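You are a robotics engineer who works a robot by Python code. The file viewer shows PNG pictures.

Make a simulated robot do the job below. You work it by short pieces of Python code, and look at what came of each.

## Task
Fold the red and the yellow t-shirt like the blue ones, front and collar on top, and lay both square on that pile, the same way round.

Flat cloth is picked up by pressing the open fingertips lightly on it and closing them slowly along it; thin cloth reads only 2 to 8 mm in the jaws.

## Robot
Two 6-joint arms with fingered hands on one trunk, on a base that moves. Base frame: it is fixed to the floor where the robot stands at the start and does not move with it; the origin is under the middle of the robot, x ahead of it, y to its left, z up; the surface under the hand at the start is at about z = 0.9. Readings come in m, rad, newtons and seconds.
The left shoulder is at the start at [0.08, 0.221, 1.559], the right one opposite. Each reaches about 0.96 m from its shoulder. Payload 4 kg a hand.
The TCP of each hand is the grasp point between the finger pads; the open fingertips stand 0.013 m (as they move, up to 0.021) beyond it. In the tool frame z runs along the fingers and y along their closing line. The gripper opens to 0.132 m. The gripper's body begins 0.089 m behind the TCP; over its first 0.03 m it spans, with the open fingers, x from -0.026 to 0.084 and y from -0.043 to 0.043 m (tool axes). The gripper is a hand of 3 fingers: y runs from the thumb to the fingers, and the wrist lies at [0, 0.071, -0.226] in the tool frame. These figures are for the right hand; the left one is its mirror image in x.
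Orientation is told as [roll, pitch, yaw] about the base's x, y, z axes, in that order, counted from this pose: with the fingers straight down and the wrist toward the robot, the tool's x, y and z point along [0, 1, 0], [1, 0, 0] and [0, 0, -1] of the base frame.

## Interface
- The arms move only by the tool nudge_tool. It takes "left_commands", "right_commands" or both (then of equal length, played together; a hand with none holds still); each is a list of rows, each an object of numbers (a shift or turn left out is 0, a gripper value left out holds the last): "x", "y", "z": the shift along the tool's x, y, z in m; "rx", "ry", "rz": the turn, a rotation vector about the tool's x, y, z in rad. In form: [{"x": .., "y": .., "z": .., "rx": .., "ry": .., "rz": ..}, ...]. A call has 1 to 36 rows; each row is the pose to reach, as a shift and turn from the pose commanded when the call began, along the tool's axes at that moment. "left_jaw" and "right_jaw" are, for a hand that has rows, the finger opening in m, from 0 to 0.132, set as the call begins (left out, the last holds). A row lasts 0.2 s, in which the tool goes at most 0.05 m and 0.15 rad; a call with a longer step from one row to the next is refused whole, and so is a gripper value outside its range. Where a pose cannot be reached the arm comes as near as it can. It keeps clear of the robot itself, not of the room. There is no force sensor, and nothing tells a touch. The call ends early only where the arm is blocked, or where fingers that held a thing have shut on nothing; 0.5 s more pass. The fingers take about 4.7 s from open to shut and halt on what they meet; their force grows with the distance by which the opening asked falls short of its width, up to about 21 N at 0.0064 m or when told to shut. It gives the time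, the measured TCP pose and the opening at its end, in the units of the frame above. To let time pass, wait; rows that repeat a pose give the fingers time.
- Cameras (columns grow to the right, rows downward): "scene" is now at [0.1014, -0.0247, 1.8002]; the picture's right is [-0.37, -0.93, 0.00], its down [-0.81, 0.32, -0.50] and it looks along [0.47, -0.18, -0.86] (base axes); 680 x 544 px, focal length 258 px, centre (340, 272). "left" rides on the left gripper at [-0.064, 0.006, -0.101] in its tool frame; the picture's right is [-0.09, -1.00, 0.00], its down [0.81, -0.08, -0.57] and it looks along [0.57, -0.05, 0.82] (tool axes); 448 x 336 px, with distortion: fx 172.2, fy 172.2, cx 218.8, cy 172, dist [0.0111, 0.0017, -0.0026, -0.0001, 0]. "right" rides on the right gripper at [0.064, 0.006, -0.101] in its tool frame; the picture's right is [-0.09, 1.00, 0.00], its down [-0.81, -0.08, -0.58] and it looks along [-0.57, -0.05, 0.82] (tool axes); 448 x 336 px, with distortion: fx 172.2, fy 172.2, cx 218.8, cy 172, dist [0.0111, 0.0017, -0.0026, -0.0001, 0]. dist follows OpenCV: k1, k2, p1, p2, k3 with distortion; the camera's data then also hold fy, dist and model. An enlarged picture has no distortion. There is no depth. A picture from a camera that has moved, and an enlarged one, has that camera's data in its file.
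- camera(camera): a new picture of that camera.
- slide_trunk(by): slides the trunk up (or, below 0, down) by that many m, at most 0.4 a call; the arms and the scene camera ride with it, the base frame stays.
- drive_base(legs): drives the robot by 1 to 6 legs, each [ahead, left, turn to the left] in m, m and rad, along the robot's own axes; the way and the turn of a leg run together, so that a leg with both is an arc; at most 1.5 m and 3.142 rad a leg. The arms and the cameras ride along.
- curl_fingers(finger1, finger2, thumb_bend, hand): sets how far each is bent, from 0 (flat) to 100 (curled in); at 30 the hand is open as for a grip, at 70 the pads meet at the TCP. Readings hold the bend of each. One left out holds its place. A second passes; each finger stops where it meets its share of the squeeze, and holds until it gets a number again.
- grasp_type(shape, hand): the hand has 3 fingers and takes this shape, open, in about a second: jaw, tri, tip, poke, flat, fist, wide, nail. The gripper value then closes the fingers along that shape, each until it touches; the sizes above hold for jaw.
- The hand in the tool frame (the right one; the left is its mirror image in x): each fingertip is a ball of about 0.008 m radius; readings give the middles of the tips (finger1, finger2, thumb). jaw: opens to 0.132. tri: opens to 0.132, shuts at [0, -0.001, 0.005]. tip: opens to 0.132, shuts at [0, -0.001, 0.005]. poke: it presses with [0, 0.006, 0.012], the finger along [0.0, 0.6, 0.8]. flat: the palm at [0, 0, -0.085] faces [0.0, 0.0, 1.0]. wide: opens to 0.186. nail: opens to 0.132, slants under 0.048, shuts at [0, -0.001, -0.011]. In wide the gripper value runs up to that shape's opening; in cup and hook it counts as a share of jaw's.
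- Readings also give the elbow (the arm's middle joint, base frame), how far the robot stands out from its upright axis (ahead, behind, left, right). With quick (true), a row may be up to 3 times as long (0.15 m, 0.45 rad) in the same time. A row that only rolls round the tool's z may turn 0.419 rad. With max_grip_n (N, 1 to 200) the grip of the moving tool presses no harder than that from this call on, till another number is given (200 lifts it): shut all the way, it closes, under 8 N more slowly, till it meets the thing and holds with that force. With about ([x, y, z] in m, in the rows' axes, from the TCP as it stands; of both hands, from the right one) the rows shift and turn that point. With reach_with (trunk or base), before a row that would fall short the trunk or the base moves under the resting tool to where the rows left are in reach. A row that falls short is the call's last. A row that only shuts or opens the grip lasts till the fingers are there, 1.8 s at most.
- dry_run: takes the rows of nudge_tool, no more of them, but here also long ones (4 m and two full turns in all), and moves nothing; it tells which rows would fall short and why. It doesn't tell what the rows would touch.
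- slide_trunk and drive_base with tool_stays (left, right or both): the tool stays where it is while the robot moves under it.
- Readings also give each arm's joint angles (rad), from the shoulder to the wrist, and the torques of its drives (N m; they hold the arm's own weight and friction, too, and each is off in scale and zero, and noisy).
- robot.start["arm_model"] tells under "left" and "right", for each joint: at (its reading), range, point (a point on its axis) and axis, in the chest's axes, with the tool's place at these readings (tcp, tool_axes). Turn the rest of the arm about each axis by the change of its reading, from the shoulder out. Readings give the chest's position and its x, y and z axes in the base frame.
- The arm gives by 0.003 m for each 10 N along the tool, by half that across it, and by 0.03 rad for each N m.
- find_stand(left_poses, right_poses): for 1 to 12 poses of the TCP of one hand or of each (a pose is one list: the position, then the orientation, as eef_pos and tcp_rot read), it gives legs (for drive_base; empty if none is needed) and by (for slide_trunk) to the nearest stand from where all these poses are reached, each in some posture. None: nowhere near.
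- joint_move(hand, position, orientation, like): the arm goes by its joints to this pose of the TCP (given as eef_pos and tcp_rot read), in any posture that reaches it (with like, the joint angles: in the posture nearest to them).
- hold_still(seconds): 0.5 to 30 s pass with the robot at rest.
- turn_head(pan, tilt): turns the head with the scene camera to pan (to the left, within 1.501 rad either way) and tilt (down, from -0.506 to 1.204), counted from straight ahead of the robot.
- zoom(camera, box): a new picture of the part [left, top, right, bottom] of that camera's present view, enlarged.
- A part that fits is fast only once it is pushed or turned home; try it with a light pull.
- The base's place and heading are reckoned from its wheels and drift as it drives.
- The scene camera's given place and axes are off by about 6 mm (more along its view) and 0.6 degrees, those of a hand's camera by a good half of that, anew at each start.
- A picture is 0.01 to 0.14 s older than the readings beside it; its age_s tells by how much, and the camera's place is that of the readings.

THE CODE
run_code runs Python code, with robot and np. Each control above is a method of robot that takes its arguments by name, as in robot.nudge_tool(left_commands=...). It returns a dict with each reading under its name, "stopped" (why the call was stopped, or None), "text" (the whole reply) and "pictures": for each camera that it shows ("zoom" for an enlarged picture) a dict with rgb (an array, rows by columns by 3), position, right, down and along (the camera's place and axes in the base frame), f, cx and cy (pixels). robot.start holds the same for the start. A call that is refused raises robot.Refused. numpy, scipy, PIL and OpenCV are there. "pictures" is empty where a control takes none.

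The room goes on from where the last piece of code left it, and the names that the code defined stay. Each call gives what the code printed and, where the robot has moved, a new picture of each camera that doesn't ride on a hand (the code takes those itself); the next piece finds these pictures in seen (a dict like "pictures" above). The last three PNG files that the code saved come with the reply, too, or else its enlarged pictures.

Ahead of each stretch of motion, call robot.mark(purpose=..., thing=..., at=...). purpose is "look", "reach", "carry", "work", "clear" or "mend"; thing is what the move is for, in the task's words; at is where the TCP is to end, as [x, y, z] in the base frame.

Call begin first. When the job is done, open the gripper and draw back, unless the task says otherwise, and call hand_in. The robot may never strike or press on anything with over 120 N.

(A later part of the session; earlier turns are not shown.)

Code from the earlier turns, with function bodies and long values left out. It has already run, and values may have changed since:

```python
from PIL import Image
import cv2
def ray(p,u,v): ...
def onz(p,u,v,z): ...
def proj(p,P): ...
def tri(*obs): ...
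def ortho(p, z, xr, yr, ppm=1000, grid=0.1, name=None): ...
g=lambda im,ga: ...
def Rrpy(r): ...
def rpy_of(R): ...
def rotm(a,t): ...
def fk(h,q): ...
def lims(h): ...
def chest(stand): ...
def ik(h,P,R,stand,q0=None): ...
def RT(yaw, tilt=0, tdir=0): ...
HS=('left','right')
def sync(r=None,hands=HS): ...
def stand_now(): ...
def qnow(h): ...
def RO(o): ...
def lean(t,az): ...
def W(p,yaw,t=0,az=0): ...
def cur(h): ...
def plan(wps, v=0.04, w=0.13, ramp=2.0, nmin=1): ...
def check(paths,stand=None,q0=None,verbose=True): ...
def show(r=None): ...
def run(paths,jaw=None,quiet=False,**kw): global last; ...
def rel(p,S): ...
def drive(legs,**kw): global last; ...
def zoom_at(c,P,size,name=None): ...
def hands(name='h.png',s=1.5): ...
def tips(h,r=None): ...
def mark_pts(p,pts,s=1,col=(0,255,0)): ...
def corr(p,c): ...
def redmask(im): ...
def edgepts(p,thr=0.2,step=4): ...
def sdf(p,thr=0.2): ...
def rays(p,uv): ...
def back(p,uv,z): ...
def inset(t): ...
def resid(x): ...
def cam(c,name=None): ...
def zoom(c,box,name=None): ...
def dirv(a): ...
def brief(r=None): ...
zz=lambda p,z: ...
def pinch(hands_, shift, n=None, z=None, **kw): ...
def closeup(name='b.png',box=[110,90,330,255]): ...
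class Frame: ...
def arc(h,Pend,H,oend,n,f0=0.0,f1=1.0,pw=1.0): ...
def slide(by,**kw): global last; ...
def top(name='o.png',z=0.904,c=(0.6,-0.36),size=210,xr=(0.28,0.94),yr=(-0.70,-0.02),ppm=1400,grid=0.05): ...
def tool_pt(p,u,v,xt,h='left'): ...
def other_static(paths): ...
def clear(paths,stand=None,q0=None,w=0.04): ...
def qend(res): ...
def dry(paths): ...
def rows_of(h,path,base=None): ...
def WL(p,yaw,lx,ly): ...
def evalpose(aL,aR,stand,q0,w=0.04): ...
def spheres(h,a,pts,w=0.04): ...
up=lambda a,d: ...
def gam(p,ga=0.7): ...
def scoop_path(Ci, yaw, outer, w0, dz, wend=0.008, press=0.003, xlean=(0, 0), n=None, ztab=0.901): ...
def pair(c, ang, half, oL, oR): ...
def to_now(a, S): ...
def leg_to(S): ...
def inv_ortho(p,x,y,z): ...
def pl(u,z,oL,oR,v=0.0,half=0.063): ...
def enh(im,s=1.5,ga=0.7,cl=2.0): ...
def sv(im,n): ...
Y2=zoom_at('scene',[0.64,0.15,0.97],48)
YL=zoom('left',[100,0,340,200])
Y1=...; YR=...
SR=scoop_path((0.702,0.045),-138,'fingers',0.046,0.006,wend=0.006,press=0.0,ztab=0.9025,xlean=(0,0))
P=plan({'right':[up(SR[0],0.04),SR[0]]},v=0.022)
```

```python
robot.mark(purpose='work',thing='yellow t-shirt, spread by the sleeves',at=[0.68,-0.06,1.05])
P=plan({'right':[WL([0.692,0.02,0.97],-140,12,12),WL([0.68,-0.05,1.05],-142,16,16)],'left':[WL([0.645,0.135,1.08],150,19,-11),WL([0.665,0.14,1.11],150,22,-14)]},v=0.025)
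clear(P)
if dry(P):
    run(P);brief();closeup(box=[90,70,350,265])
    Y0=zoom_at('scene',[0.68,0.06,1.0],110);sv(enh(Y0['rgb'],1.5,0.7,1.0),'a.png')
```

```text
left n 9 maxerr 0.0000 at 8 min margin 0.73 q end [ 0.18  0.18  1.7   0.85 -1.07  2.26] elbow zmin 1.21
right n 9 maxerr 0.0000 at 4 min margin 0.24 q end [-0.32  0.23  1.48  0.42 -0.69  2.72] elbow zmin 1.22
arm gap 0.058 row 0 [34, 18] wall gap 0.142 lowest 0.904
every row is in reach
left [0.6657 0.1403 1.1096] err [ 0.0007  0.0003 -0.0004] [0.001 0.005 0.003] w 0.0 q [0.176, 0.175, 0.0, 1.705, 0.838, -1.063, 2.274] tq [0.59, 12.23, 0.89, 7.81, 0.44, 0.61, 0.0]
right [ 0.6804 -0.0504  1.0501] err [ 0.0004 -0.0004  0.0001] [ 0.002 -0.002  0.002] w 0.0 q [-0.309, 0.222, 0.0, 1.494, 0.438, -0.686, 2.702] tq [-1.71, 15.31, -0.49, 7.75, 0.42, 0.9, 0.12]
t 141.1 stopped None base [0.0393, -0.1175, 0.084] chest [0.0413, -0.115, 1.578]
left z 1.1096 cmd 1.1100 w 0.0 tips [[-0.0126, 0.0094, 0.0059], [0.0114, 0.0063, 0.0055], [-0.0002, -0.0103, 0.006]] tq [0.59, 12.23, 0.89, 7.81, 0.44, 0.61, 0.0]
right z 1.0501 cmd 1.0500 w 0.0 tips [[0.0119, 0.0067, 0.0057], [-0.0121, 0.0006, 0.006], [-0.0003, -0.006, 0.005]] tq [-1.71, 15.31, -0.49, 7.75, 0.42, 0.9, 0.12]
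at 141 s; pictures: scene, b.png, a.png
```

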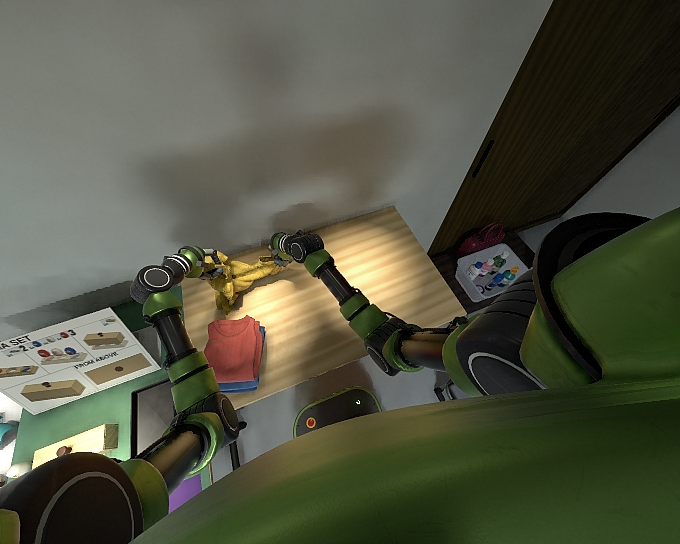

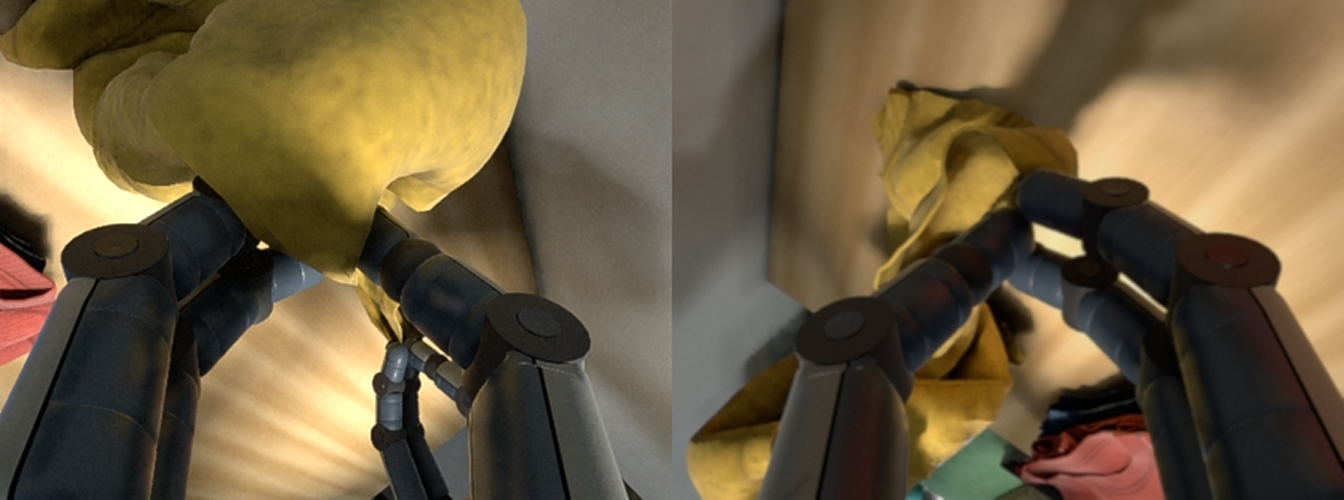

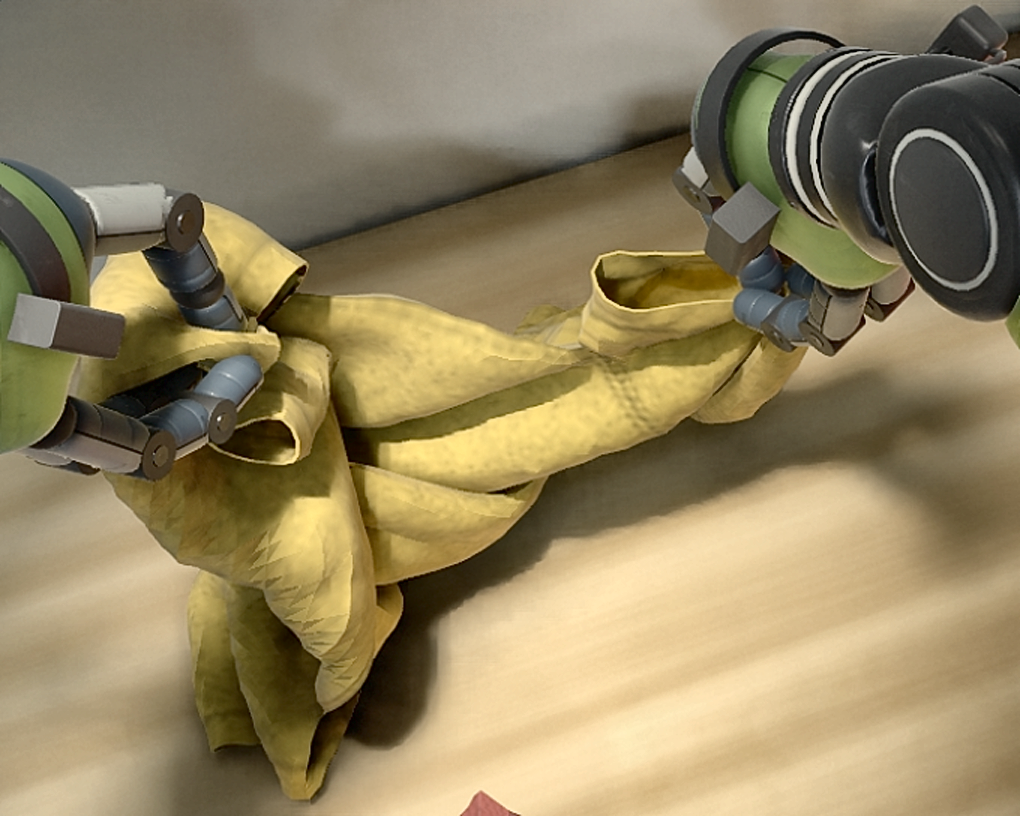

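```python
robot.mark(purpose='work',thing='yellow t-shirt, lift and spread',at=[0.69,0.07,1.32])
P=plan({'left':[WL([0.69,0.12,1.22],152,32,-12),WL([0.69,0.06,1.33],155,42,-14)],'right':[WL([0.69,-0.13,1.19],-148,30,14),WL([0.69,-0.25,1.33],-152,42,14)]},v=0.03)
clear(P)
if dry(P):
    run(P);brief();L9,R9=hands()
    Y0=zoom_at('scene',[0.68,-0.09,1.2],240);sv(enh(Y0['rgb'],1.6,0.7,1.0),'a.png')
```

```text
left n 14 maxerr 0.0000 at 11 min margin 0.32 q end [-0.02  0.26  2.12  0.56 -0.99  2.68] elbow zmin 1.22
right n 14 maxerr 0.0000 at 8 min margin 0.20 q end [ 0.07  0.18  2.23  0.49 -1.01  2.7 ] elbow zmin 1.21
arm gap 0.146 row 0 [31, 28] wall gap 0.147 lowest 1.033
every row is in reach
left [0.6907 0.0595 1.3295] err [ 0.0007 -0.0005 -0.0005] [ 0.005  0.001 -0.   ] w 0.0 q [-0.028, 0.251, 0.0, 2.122, 0.545, -0.991, 2.686] tq [1.81, 11.71, 1.16, 6.89, -0.01, 1.2, -0.17]
right [ 0.6905 -0.2511  1.3295] err [ 0.0005 -0.0011 -0.0005] [-0.002  0.005 -0.   ] w 0.0 q [0.079, 0.175, 0.0, 2.236, 0.501, -1.019, 2.695] tq [-0.8, 12.76, -0.65, 6.17, 0.2, 1.12, -0.11]
t 145.3 stopped None base [0.0393, -0.1175, 0.084] chest [0.0412, -0.116, 1.578]
left z 1.3295 cmd 1.3300 w 0.0 tips [[-0.0112, 0.0087, 0.0065], [0.0114, 0.0063, 0.0055], [-0.0002, -0.0103, 0.006]] tq [1.81, 11.71, 1.16, 6.89, -0.01, 1.2, -0.17]
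right z 1.3295 cmd 1.3300 w 0.0 tips [[0.0119, 0.0067, 0.0057], [-0.0121, 0.0006, 0.006], [-0.0003, -0.006, 0.005]] tq [-0.8, 12.76, -0.65, 6.17, 0.2, 1.12, -0.11]
at 146 s; pictures: scene, h.png, a.png
```

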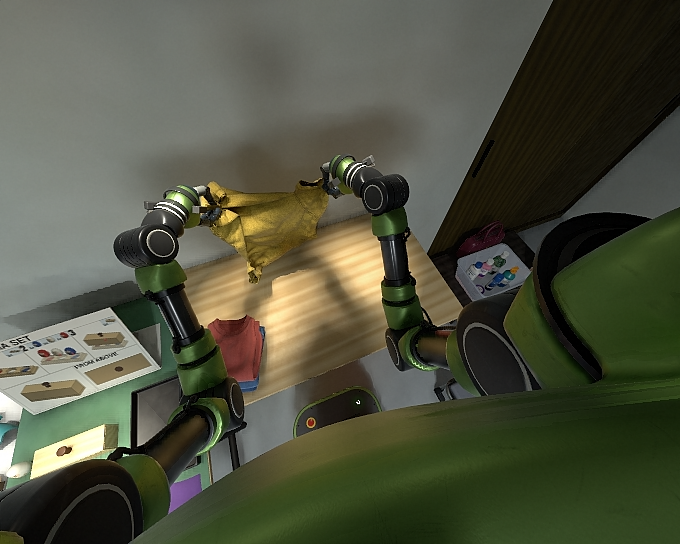

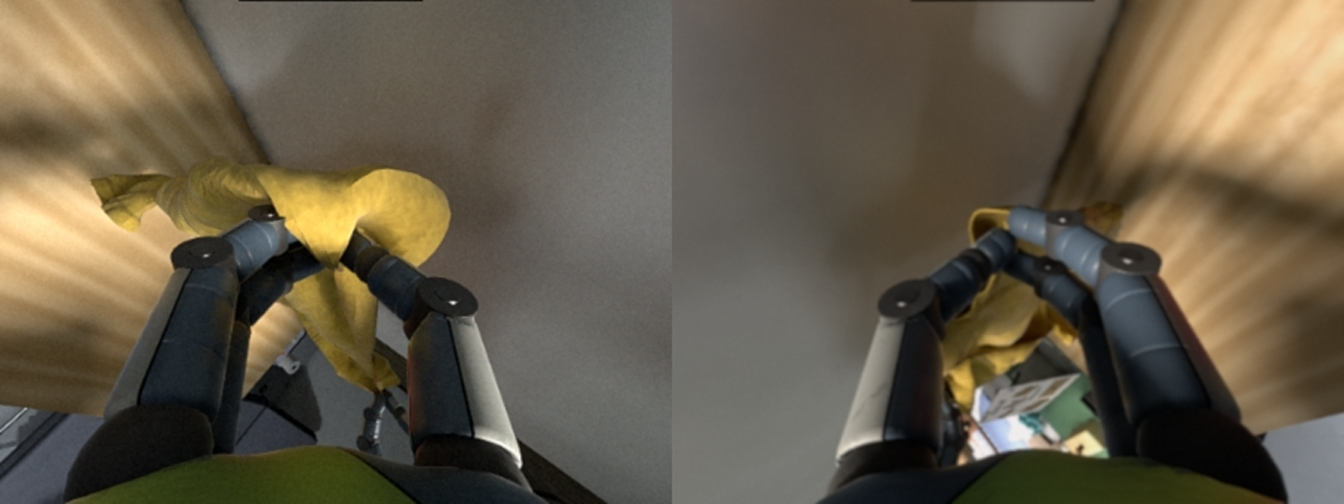

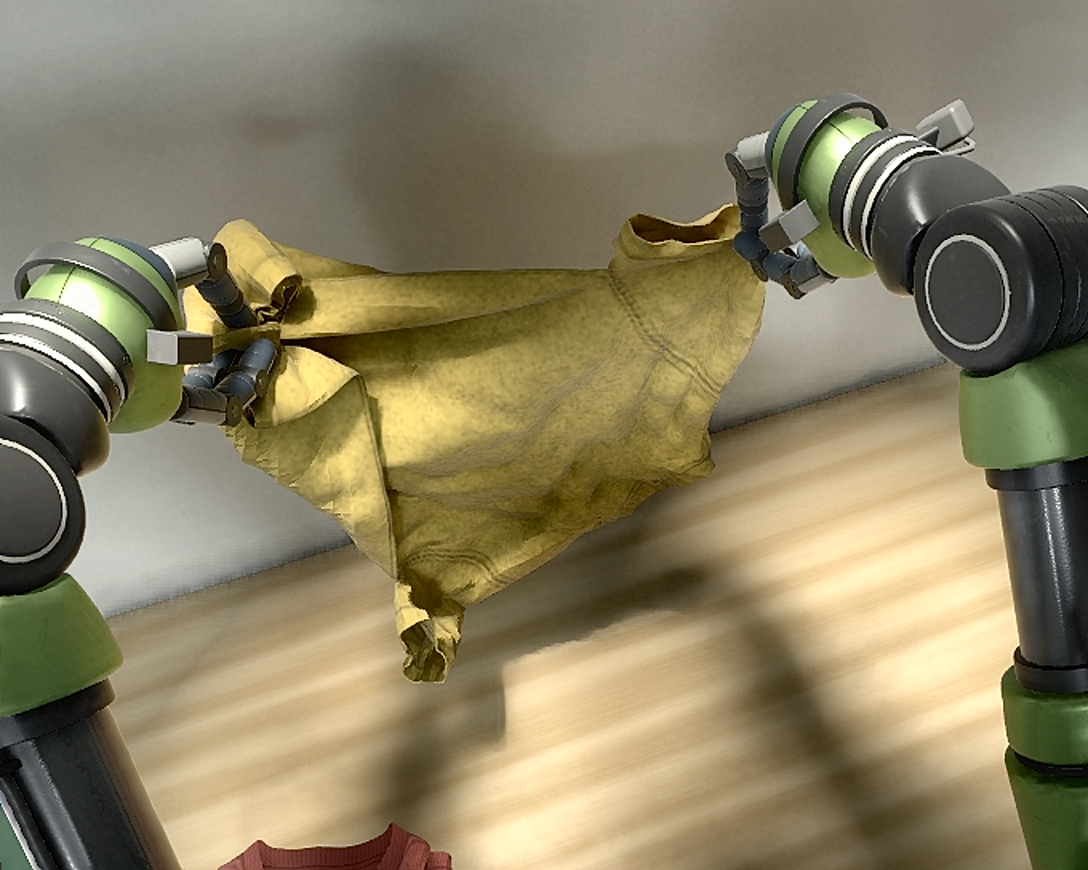

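```python
Y1=zoom('scene',[190,170,270,240]);sv(enh(Y1['rgb'],1.5,0.7,1.5),'a.png')
Y2=zoom('scene',[240,195,340,285]);sv(enh(Y2['rgb'],1.5,0.7,2.0),'b.png')
YR=zoom('right',[150,130,310,310]);YL=zoom('left',[40,80,320,290])
sv(np.hstack([enh(YL['rgb'],1.7,0.7,1.5),enh(YR['rgb'],1.7,0.7,1.5)]),'c.png')
```

```text
at 146 s; pictures: a.png, b.png, c.png
```

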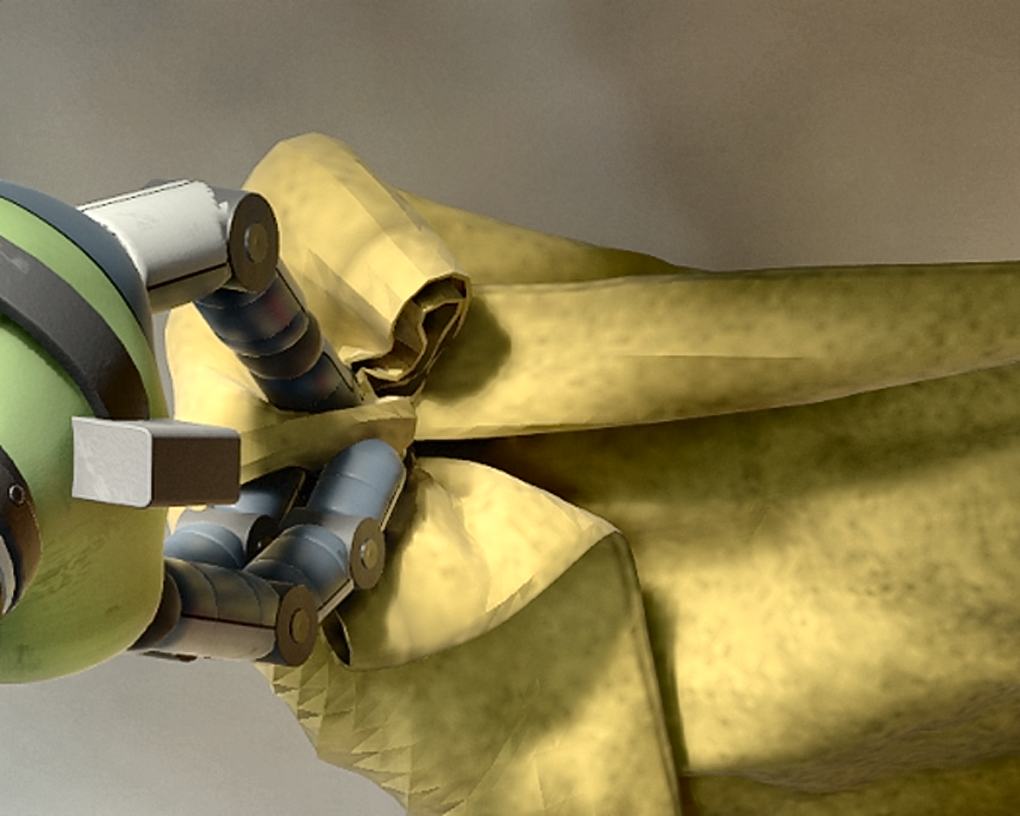

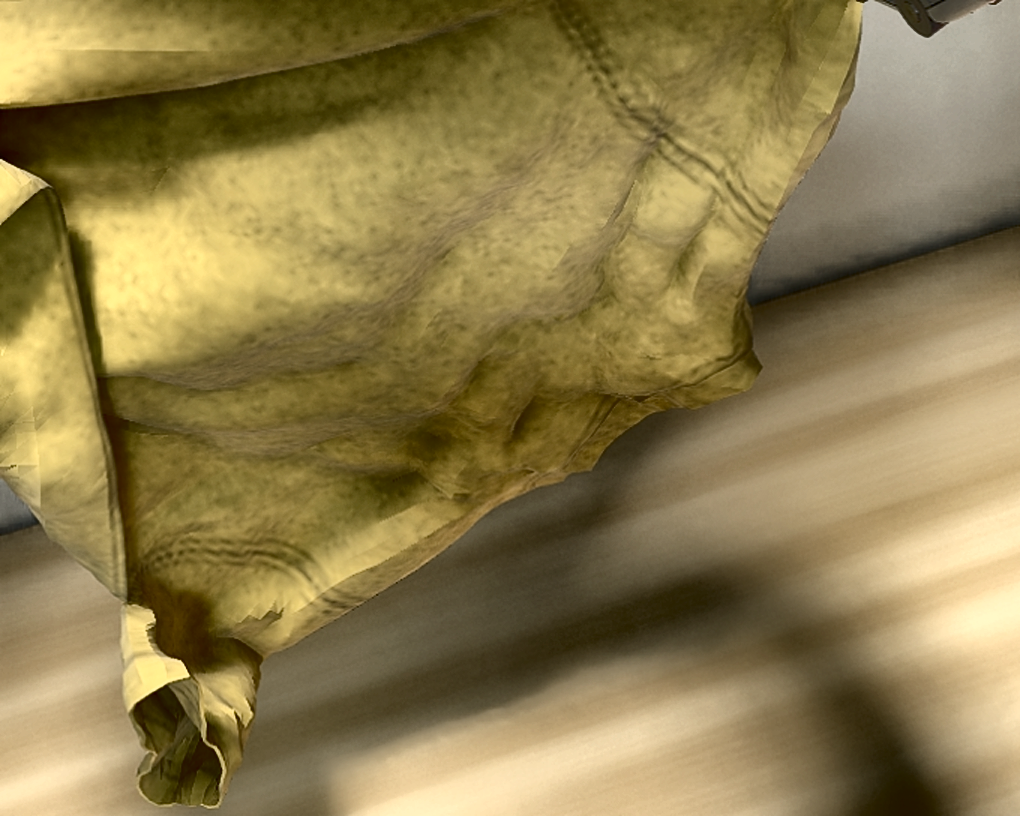

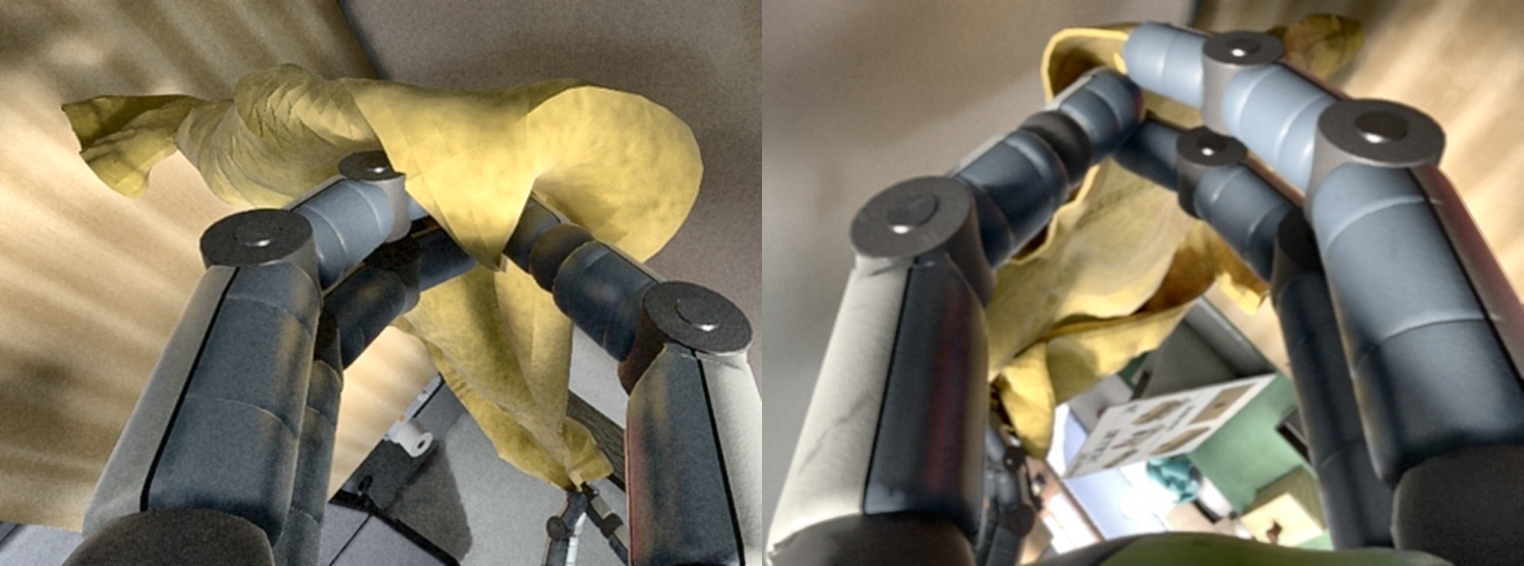

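```python
def onx(p,u,v,x):
    o,d=ray(p,u,v);return o+d*(x-o[0])/d[0]
pts={'armpitB':(612,272),'shB':(722,392),'neckB':(714,468),'neckA':(650,505),'shA':(497,585),'armpitA':(398,578),'slA':(430,680),'cornerA':(365,378),'hemroll':(240,222),'left':(185,300)}
for n,(u,v) in pts.items(): print(n,onx(Y0,u/1.6,v/1.6,0.70),onx(Y0,u/1.6,v/1.6,0.68))
print(tri((Y0,440/1.6,682/1.6),(YL,64/1.7,105/1.7)),tri((Y0,410/1.6,675/1.6),(YL,64/1.7,105/1.7)))
```

```text
armpitB [ 0.7    -0.158   1.3096] [ 0.68   -0.157   1.3277]
shB [ 0.7    -0.2169  1.1827] [ 0.68   -0.2138  1.2054]
neckB [ 0.7    -0.204   1.1002] [ 0.68   -0.2014  1.1259]
neckA [ 0.7    -0.1501  1.0729] [ 0.68   -0.1494  1.0995]
shA [ 0.7    -0.0157  1.0149] [ 0.68   -0.0198  1.0436]
armpitA [0.7    0.0515 1.0548] [0.68   0.0449 1.0821]
slA [0.7    0.0733 0.8956] [0.68   0.066  0.9286]
cornerA [0.7    0.0053 1.2662] [0.68   0.0004 1.2859]
hemroll [0.7    0.0276 1.3929] [0.68   0.0219 1.408 ]
left [0.7    0.0751 1.3507] [0.68   0.0677 1.3674]
(array([0.6306, 0.0468, 0.9983]), [0.0047253050574936565, 0.0047253050574936695]) (array([0.6289, 0.0578, 1.0276]), [0.0005079370787591264, 0.0005079370787589487])
at 146 s; pictures: none, as the robot has not moved
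```

```python
robot.mark(purpose='work',thing='yellow t-shirt, lay it out to find the shoulders',at=[0.42,-0.31,0.96])
drive([[-0.01,-0.165,0.0]])
def line(GL,th,span,oL,oR,zR=None):
    GR=np.array(GL)+span*dirv(th-90)
    if zR is not None: GR[2]=zR
    return np.r_[GL,oL],np.r_[GR,oR]
ks=[line([0.715,-0.10,1.25],8,0.31,[155,38,-10],[-150,38,14]),line([0.64,-0.14,1.17],16,0.31,[152,28,-6],[-148,30,12]),
    line([0.52,-0.22,1.05],27,0.312,[148,14,-2],[-144,18,10]),line([0.42,-0.30,0.965],35,0.315,[145,4,0],[-140,10,8],zR=0.945)]
P=plan({'left':[k[0] for k in ks],'right':[k[1] for k in ks]},v=0.03,w=0.1)
clear(P)
if dry(P):
    run(P);brief();T=top(c=(0.6,-0.33),size=230);hands()
```

```text
left [ 0.6949 -0.113   1.3303] err [0. 0. 0.] [0. 0. 0.] w 0.0 q [-0.026, 0.251, 0.0, 2.124, 0.55, -0.993, 2.69] tq [0.64, 12.39, 0.76, 6.19, -0.18, 1.15, -0.08]
right [ 0.694  -0.4237  1.3293] err [0. 0. 0.] [0. 0. 0.] w 0.0 q [0.079, 0.175, 0.0, 2.236, 0.501, -1.019, 2.695] tq [-1.0, 12.38, -0.88, 6.73, 0.29, 1.15, -0.09]
t 148.2 stopped None base [0.0397, -0.2834, 0.083] chest [0.0452, -0.2866, 1.578]
left n 21 maxerr 0.0230 at 20 min margin 0.00 q end [-0.68 -0.18  1.81  0.1  -0.87  3.  ] elbow zmin 1.20
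right n 21 maxerr 0.0000 at 18 min margin 0.32 q end [ 0.43  0.05  1.48  0.87 -1.13  1.87] elbow zmin 1.21
arm gap 0.199 row 20 [18, 10] wall gap 0.129 lowest 0.927
left hand would fall short: row 18, 19, 20, 21 (row 18: joint 6 at its end (1 is at the shoulder); short by 0.027 m and 0.035 rad; no clear posture reaches the last pose from here; it does with the base 0.1 m ahead and 0.0 to the left; it does with the tool turned by [-0.157, -0.209, -0.017] rad about the base axes; with reach_with the robot looks for a place from which the rows are in reach)
at 149 s; pictures: scene
```

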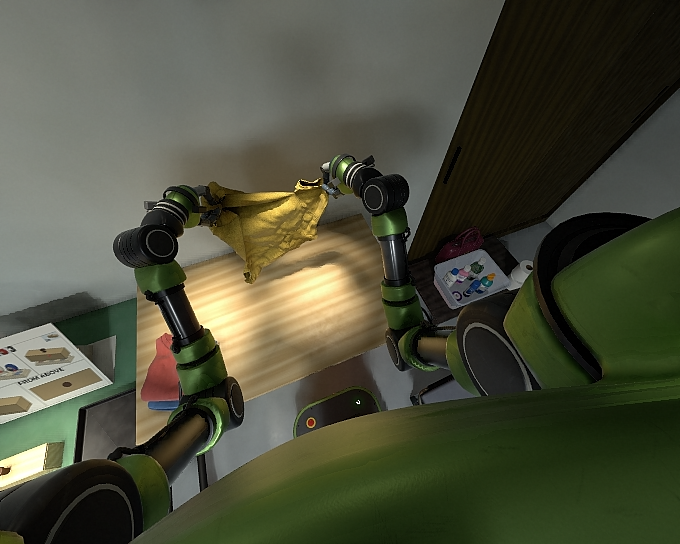

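```python
ks=[line([0.715,-0.10,1.25],8,0.31,[148,38,-10],[-150,38,14]),line([0.64,-0.14,1.17],16,0.312,[135,30,-8],[-148,30,12]),
    line([0.52,-0.22,1.05],27,0.318,[116,20,-4],[-144,18,10]),line([0.41,-0.295,0.965],35,0.325,[100,10,-2],[-140,10,8],zR=0.945)]
P=plan({'left':[k[0] for k in ks],'right':[k[1] for k in ks]},v=0.03,w=0.1)
clear(P)
if dry(P):
    run(P);brief();T=top(c=(0.6,-0.33),size=230);hands()
```

```text
left n 22 maxerr 0.0000 at 19 min margin 0.32 q end [-0.63 -0.21  1.83  0.53 -1.04  2.1 ] elbow zmin 1.20
right n 22 maxerr 0.0000 at 3 min margin 0.32 q end [ 0.44  0.04  1.48  0.87 -1.14  1.86] elbow zmin 1.21
arm gap 0.203 row 21 [18, 9] wall gap 0.128 lowest 0.927
every row is in reach
left [ 0.4095 -0.2935  0.9653] err [-0.0005  0.0015  0.0003] [ 0.004 -0.001  0.   ] w 0.0 q [-0.639, -0.22, 0.0, 1.841, 0.525, -1.028, 2.105] tq [0.25, 3.62, 0.91, 6.75, 0.27, 0.54, -0.03]
right [ 0.5966 -0.5592  0.9457] err [0.0002 0.002  0.0007] [-0.002  0.     0.002] w 0.0 q [0.436, 0.03, 0.0, 1.496, 0.867, -1.134, 1.857] tq [-1.56, 11.55, -0.78, 6.97, 0.71, 0.43, 0.07]
t 155.3 stopped None base [0.0397, -0.2832, 0.083] chest [0.0435, -0.2849, 1.578]
left z 0.9653 cmd 0.9650 w 0.0 tips [[-0.0112, 0.0087, 0.0065], [0.0114, 0.0063, 0.0055], [0.0, -0.0098, 0.0048]] tq [0.25, 3.62, 0.91, 6.75, 0.27, 0.54, -0.03]
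right z 0.9457 cmd 0.9450 w 0.0 tips [[0.0119, 0.0067, 0.0057], [-0.0121, 0.0006, 0.006], [-0.0003, -0.006, 0.005]] tq [-1.56, 11.55, -0.78, 6.97, 0.71, 0.43, 0.07]
at 155 s; pictures: scene, o.png, h.png
```

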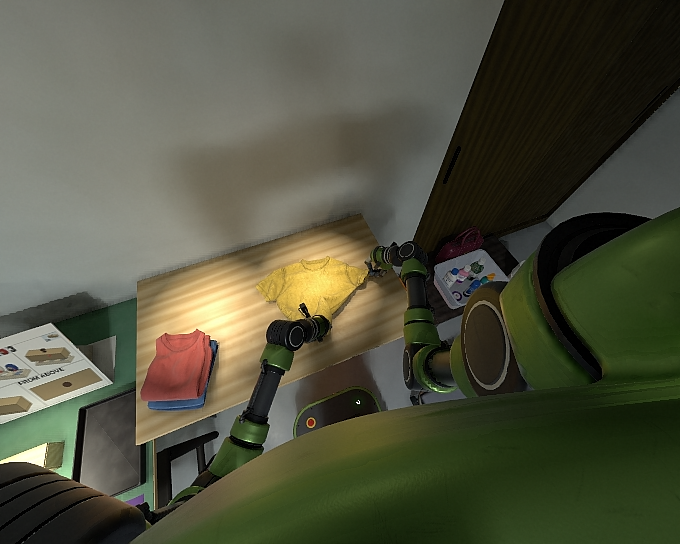

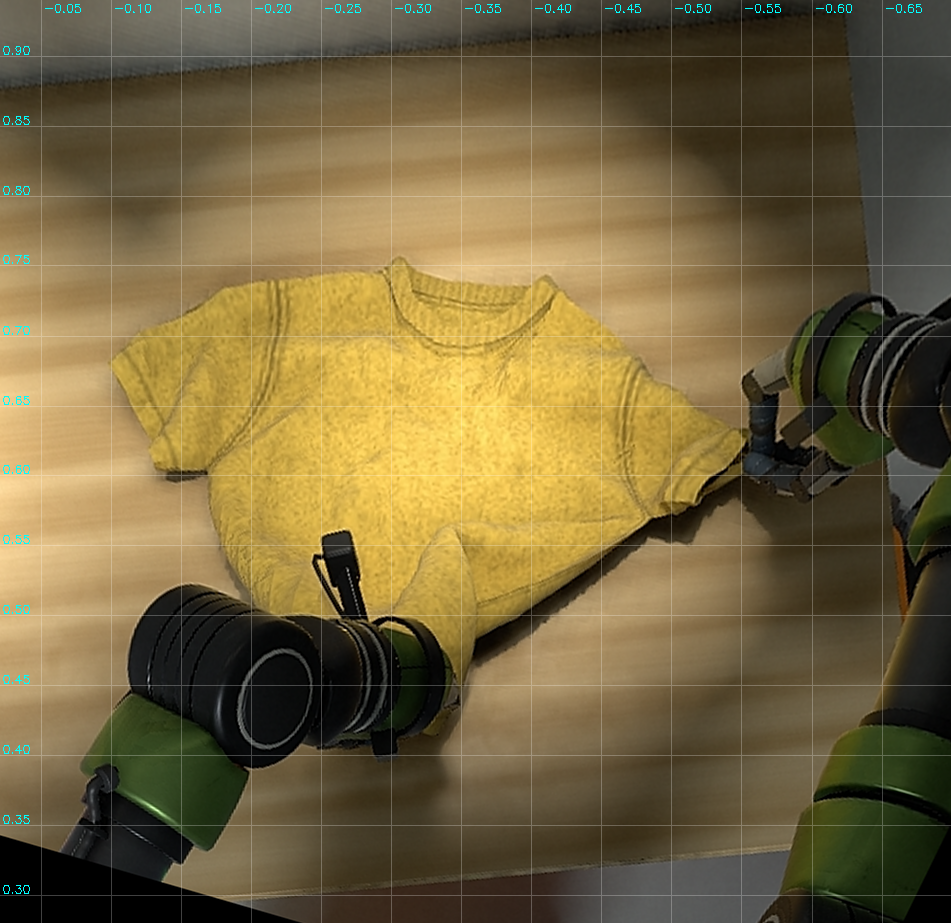

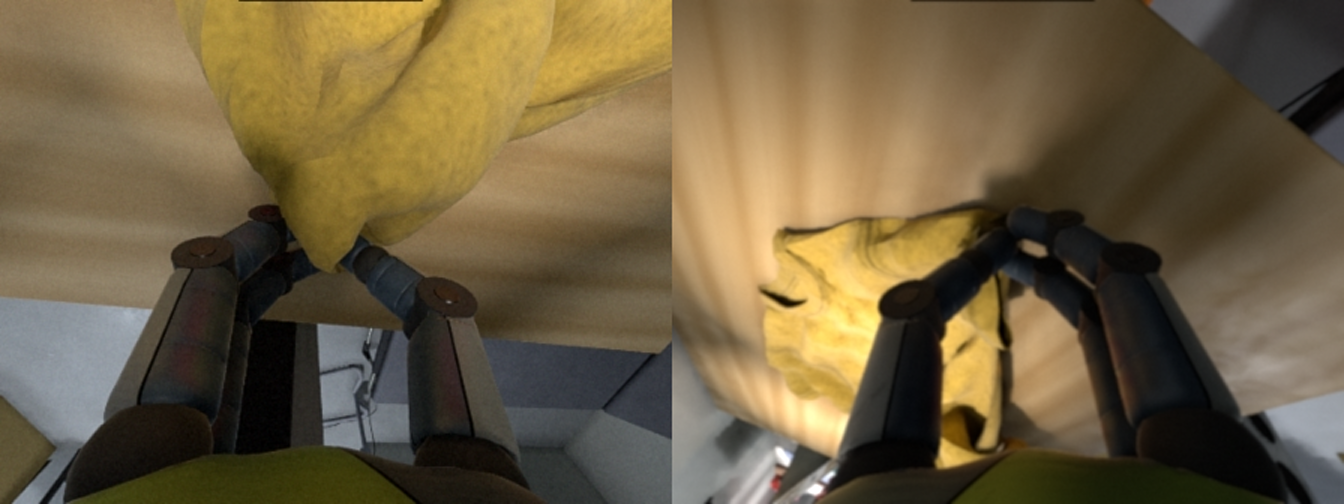

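```python
robot.mark(purpose='clear',thing='yellow t-shirt',at=[0.39,-0.29,0.99])
P=plan({'left':[WL([0.392,-0.292,0.962],100,10,-2)],'right':[WL([0.594,-0.568,0.947],-142,9,8)]},nmin=7,ramp=0.5)
run(P,jaw=0.046,quiet=True)
robot.mark(purpose='reach',thing='yellow t-shirt, shoulders',at=[0.72,-0.225,0.92])
P=plan({'left':[WL([0.385,-0.288,1.0],102,10,-2),WL([0.52,-0.24,1.03],125,12,-4),WL([0.70,-0.215,0.975],153,8,-2)],
        'right':[WL([0.595,-0.572,0.98],-145,9,8),WL([0.63,-0.53,1.0],-153,9,8),WL([0.665,-0.47,0.975],-160,6,4)]},v=0.035)
clear(P)
if dry(P):
    run(P);T=top(c=(0.58,-0.33),size=230);L9,R9=hands()
    a=ortho(gam(L9,0.8),0.904,(0.55,0.83),(-0.36,-0.08),ppm=2200,grid=0.02);b=ortho(gam(R9,0.8),0.904,(0.53,0.81),(-0.60,-0.32),ppm=2200,grid=0.02)
    sv(np.hstack([a,b[:a.shape[0]]]),'o2.png')
```

```text
left n 13 maxerr 0.0000 at 9 min margin 0.24 q end [-0.31  0.4   1.12  0.25 -0.7   2.77] elbow zmin 1.20
right n 13 maxerr 0.0000 at 10 min margin 0.35 q end [ 0.11  0.16  1.46  0.38 -0.88  2.65] elbow zmin 1.20
arm gap 0.180 row 12 [22, 22] wall gap 0.152 lowest 0.936
every row is in reach
left [ 0.6997 -0.2132  0.9753] err [-0.0003  0.0018  0.0003] [-0.003 -0.001  0.001] w 0.047 q [-0.305, 0.375, 0.0, 1.152, 0.25, -0.709, 2.765] tq [0.36, 15.46, -0.02, 6.57, 0.09, 0.91, -0.01]
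right [ 0.6645 -0.4674  0.9749] err [-0.0005  0.0026 -0.0001] [-0.004 -0.001  0.002] w 0.0458 q [0.099, 0.14, 0.0, 1.482, 0.375, -0.874, 2.653] tq [-1.49, 13.94, -0.74, 7.41, 0.54, 0.73, -0.03]
t 160.3 stopped None base [0.0397, -0.2832, 0.083] chest [0.045, -0.2846, 1.578]
at 160 s; pictures: scene, o.png, h.png, o2.png
```

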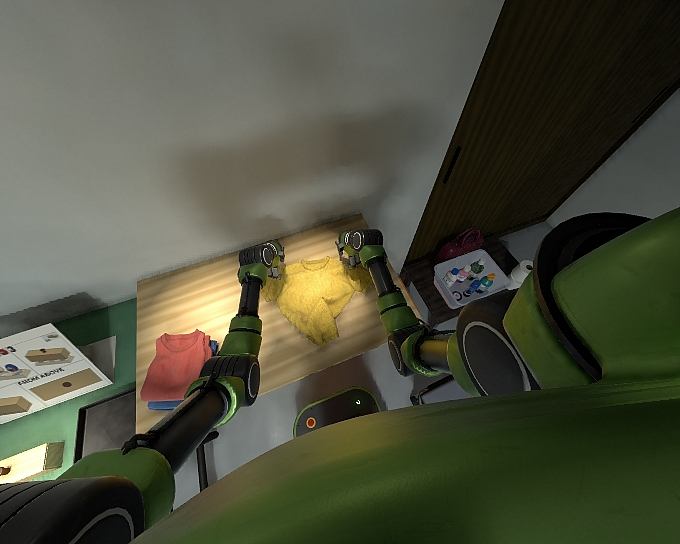

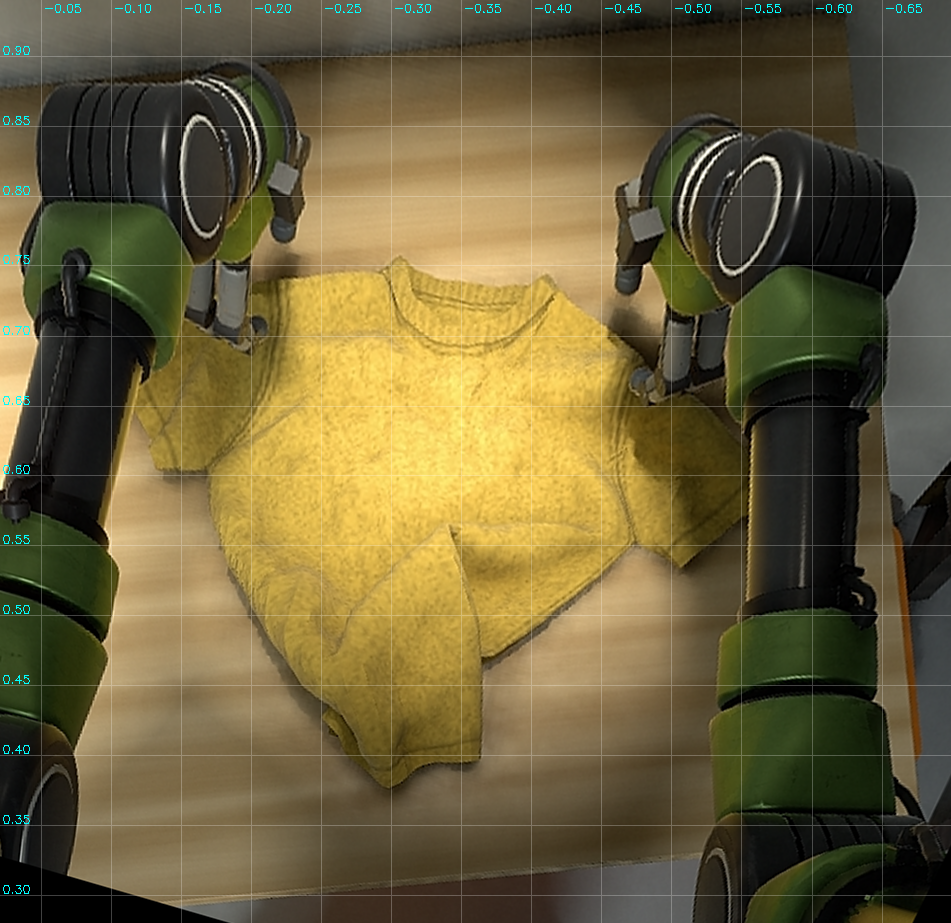

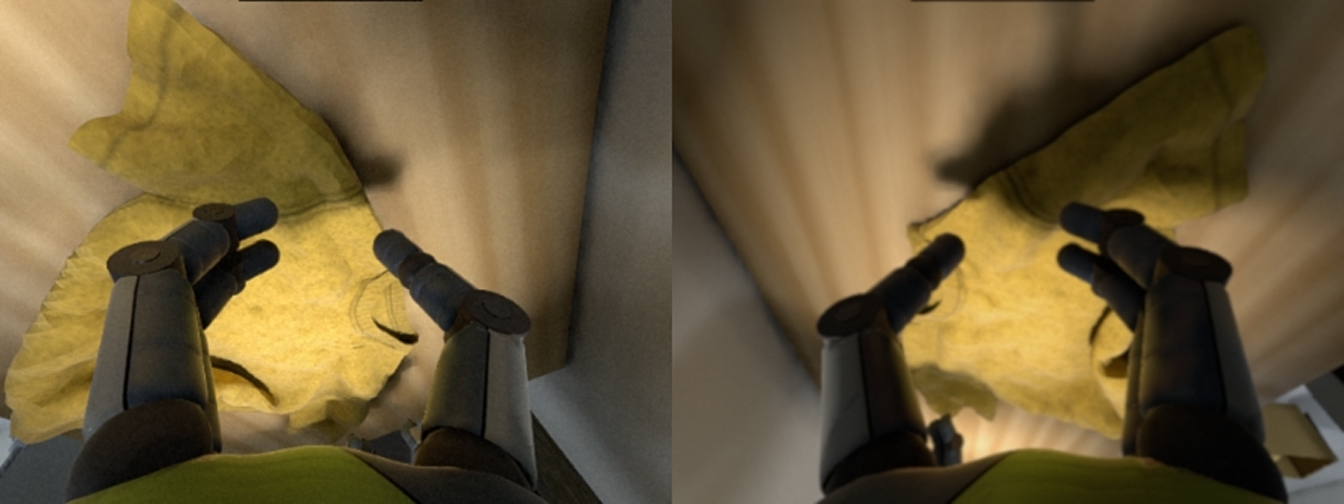

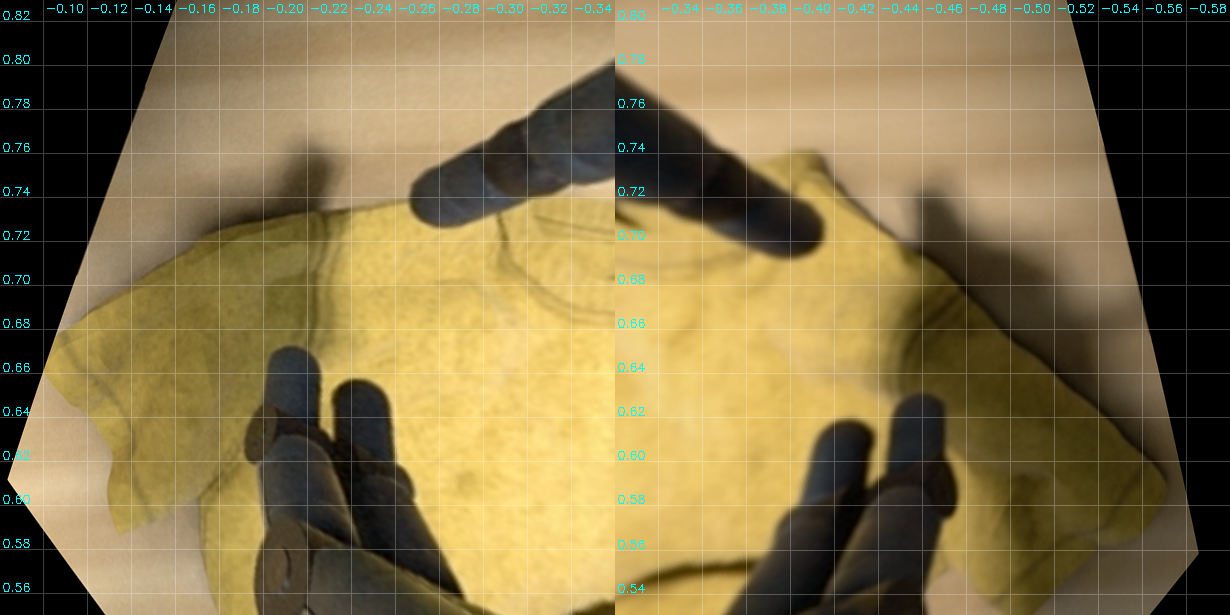

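```python
slide(-0.035)
thL=np.array([0.740,-0.232,0]);thR=np.array([0.706,-0.440,0])
aL=W(zz(thL+0.030*dirv(160),0.9122),160,2,160);aR=W(zz(thR+0.030*dirv(195),0.9122),-165,2,195)
P=plan({'left':[up(aL,0.016),aL],'right':[up(aR,0.016),aR]},v=0.014)
clear(P)
if dry(P):
    run(P,jaw=0.044);brief();closeup('a.png',box=[90,70,350,265])
    pinch(HS,{'left':0.018*dirv(160),'right':0.018*dirv(195)});brief();closeup(box=[90,70,350,265])
```

```text
left [ 0.701  -0.2136  0.9407] err [0. 0. 0.] [0. 0. 0.] w 0.047 q [-0.305, 0.375, 0.0, 1.154, 0.248, -0.712, 2.766] tq [-0.15, 14.13, 0.59, 7.2, -0.06, 0.68, 0.07]
right [ 0.6656 -0.4677  0.9405] err [0. 0. 0.] [0. 0. 0.] w 0.0458 q [0.099, 0.141, 0.0, 1.485, 0.375, -0.88, 2.653] tq [-1.41, 13.04, -0.79, 7.85, 0.44, 0.59, 0.11]
t 161.2 stopped None base [0.0397, -0.2832, 0.083] chest [0.0463, -0.2847, 1.5426]
left n 6 maxerr 0.0000 at 2 min margin 0.01 q end [-0.33  0.61  0.73  0.1  -0.68  2.99] elbow zmin 1.22
right n 6 maxerr 0.0000 at 5 min margin 0.10 q end [ 0.01  0.28  1.25  0.15 -0.88  2.9 ] elbow zmin 1.18
arm gap 0.134 row 5 [22, 22] wall gap 0.129 lowest 0.899
every row is in reach
left [ 0.7111 -0.2221  0.9151] err [-0.0007 -0.0004  0.0029] [-0.004 -0.004  0.002] w 0.0444 q [-0.335, 0.579, 0.0, 0.785, 0.089, -0.7, 3.0] tq [0.06, 14.64, 0.75, 5.12, -0.03, 0.2, 0.05]
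right [ 0.6772 -0.4475  0.9156] err [0.0002 0.0003 0.0034] [ 0.002 -0.009  0.002] w 0.0442 q [0.009, 0.264, 0.0, 1.279, 0.155, -0.885, 2.89] tq [-1.14, 12.2, -0.68, 4.37, 0.29, 0.1, -0.01]
t 163.0 stopped None base [0.0397, -0.2832, 0.083] chest [0.0436, -0.2844, 1.5434]
left z 0.9151 cmd 0.9122 w 0.0444 tips [[-0.0124, 0.0306, 0.0049], [0.0124, 0.0302, 0.0051], [0.0, -0.0312, 0.0046]] tq [0.06, 14.64, 0.75, 5.12, -0.03, 0.2, 0.05]
right z 0.9156 cmd 0.9122 w 0.0442 tips [[0.012, 0.03, 0.0055], [-0.0119, 0.0297, 0.0053], [-0.0003, -0.0296, 0.0039]] tq [-1.14, 12.2, -0.68, 4.37, 0.29, 0.1, -0.01]
left [ 0.695  -0.2162  0.9158] err [ 0.0001 -0.0006  0.0036] [-0.003 -0.003  0.002] w 0.0 q [-0.332, 0.506, 0.0, 0.911, 0.089, -0.754, 3.002] tq [1.06, 11.57, 0.67, 4.98, -0.32, 0.17, -0.07]
right [ 0.6604 -0.4516  0.9164] err [0.0008 0.0008 0.0042] [ 0.004 -0.006  0.004] w 0.0 q [0.016, 0.216, 0.0, 1.347, 0.159, -0.909, 2.887] tq [-1.32, 9.97, -0.63, 4.2, 0.2, 0.07, 0.04]
t 165.8 stopped None base [0.0397, -0.2832, 0.083] chest [0.0434, -0.2845, 1.5432]
left z 0.9158 cmd 0.9122 w 0.0 tips [[-0.0123, 0.0052, 0.0051], [0.012, 0.0066, 0.0052], [-0.0001, -0.0112, 0.0052]] tq [1.06, 11.57, 0.67, 4.98, -0.32, 0.17, -0.07]
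right z 0.9164 cmd 0.9122 w 0.0 tips [[0.012, 0.0072, 0.0058], [-0.0123, 0.0048, 0.006], [-0.0003, -0.0114, 0.0045]] tq [-1.32, 9.97, -0.63, 4.2, 0.2, 0.07, 0.04]
at 166 s; pictures: scene, a.png, b.png
```

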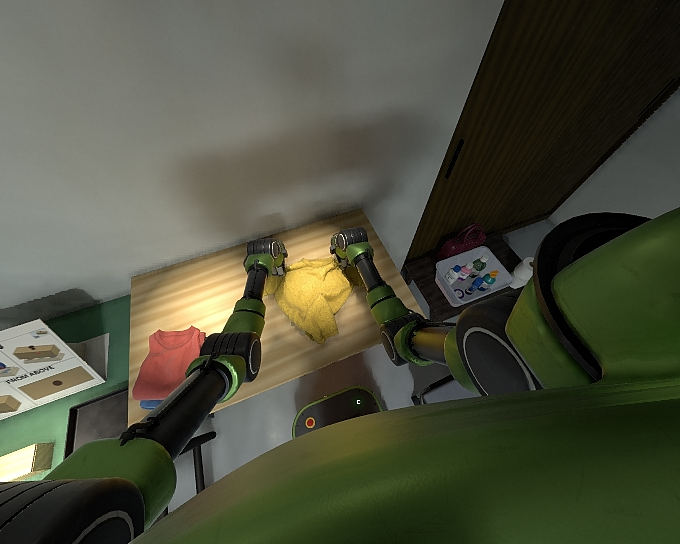

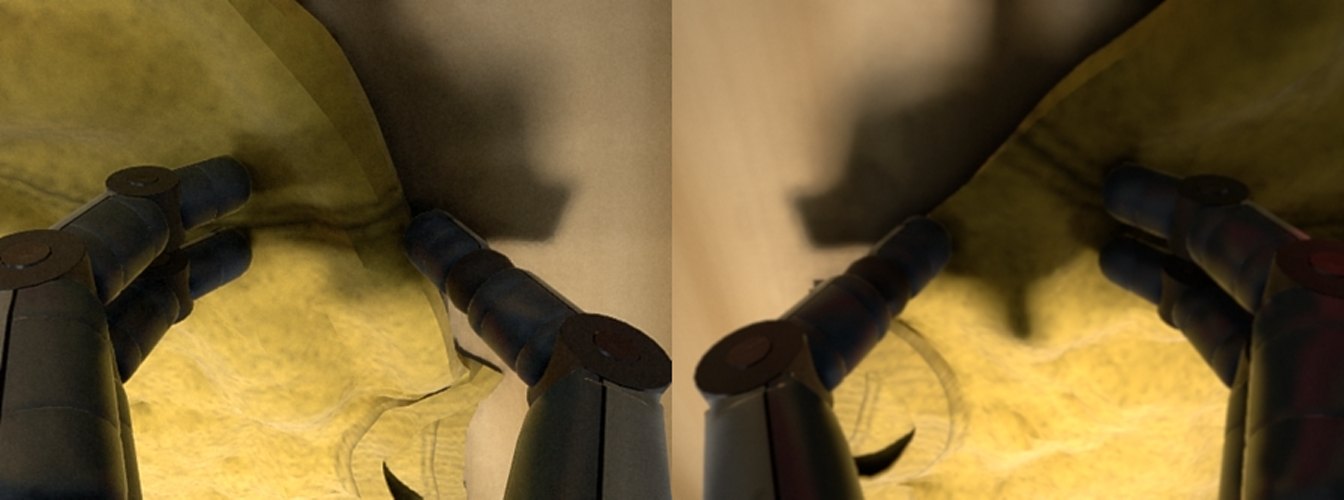

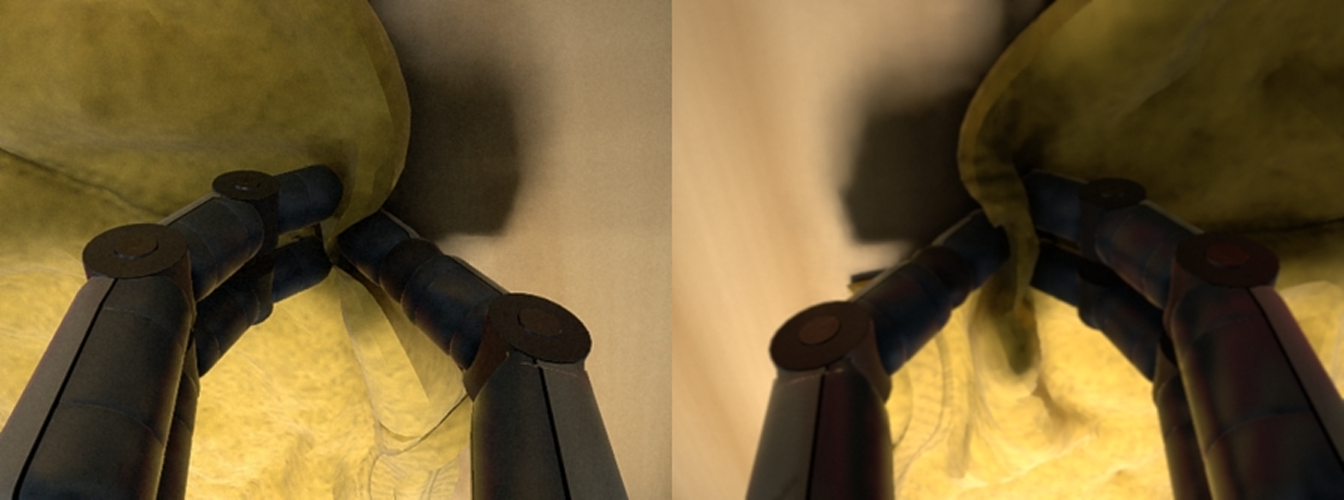

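```python
def pr(c,th,half,oL,oR): return pair(c,th,half,oL,oR)
ks=[pr([0.665,-0.333,0.99],-7,0.119,[158,8,-3],[-162,8,3]),pr([0.66,-0.33,1.15],-2,0.12,[160,25,-6],[-158,25,5]),pr([0.72,-0.325,1.37],5,0.12,[164,45,-6],[-153,45,12])]
robot.mark(purpose='work',thing='yellow t-shirt, hang it by the shoulders',at=ks[-1][0][:3].tolist())
P=plan({'left':[k[0] for k in ks],'right':[k[1] for k in ks]},v=0.038,w=0.12)
clear(P)
if dry(P):
    run(P);brief();L9,R9=hands()
    Y0=zoom_at('scene',[0.72,-0.325,1.18],220);sv(enh(Y0['rgb'],1.6,0.7,1.0),'a.png')
```

```text
left n 15 maxerr 0.0092 at 14 min margin 0.00 q end [-0.33  0.44  2.1   0.01 -1.06  3.  ] elbow zmin 1.18
right n 15 maxerr 0.0000 at 9 min margin 0.12 q end [ 0.12  0.39  2.18  0.48 -1.12  2.73] elbow zmin 1.17
arm gap 0.147 row 0 [22, 22] wall gap 0.149 lowest 0.909
left hand would fall short: row 9, 10, 11, 12, 13, 14, 15 (row 9: joint 6 at its end (1 is at the shoulder); short by 0.024 m and 0.052 rad; no clear posture reaches the last pose from here; it does with the base 0.071 m ahead and 0.071 to the left; it does with the tool turned by [-0.052, -0.262, -0.035] rad about the base axes; with reach_with the robot looks for a place from which the rows are in reach)
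at 166 s; pictures: scene
```

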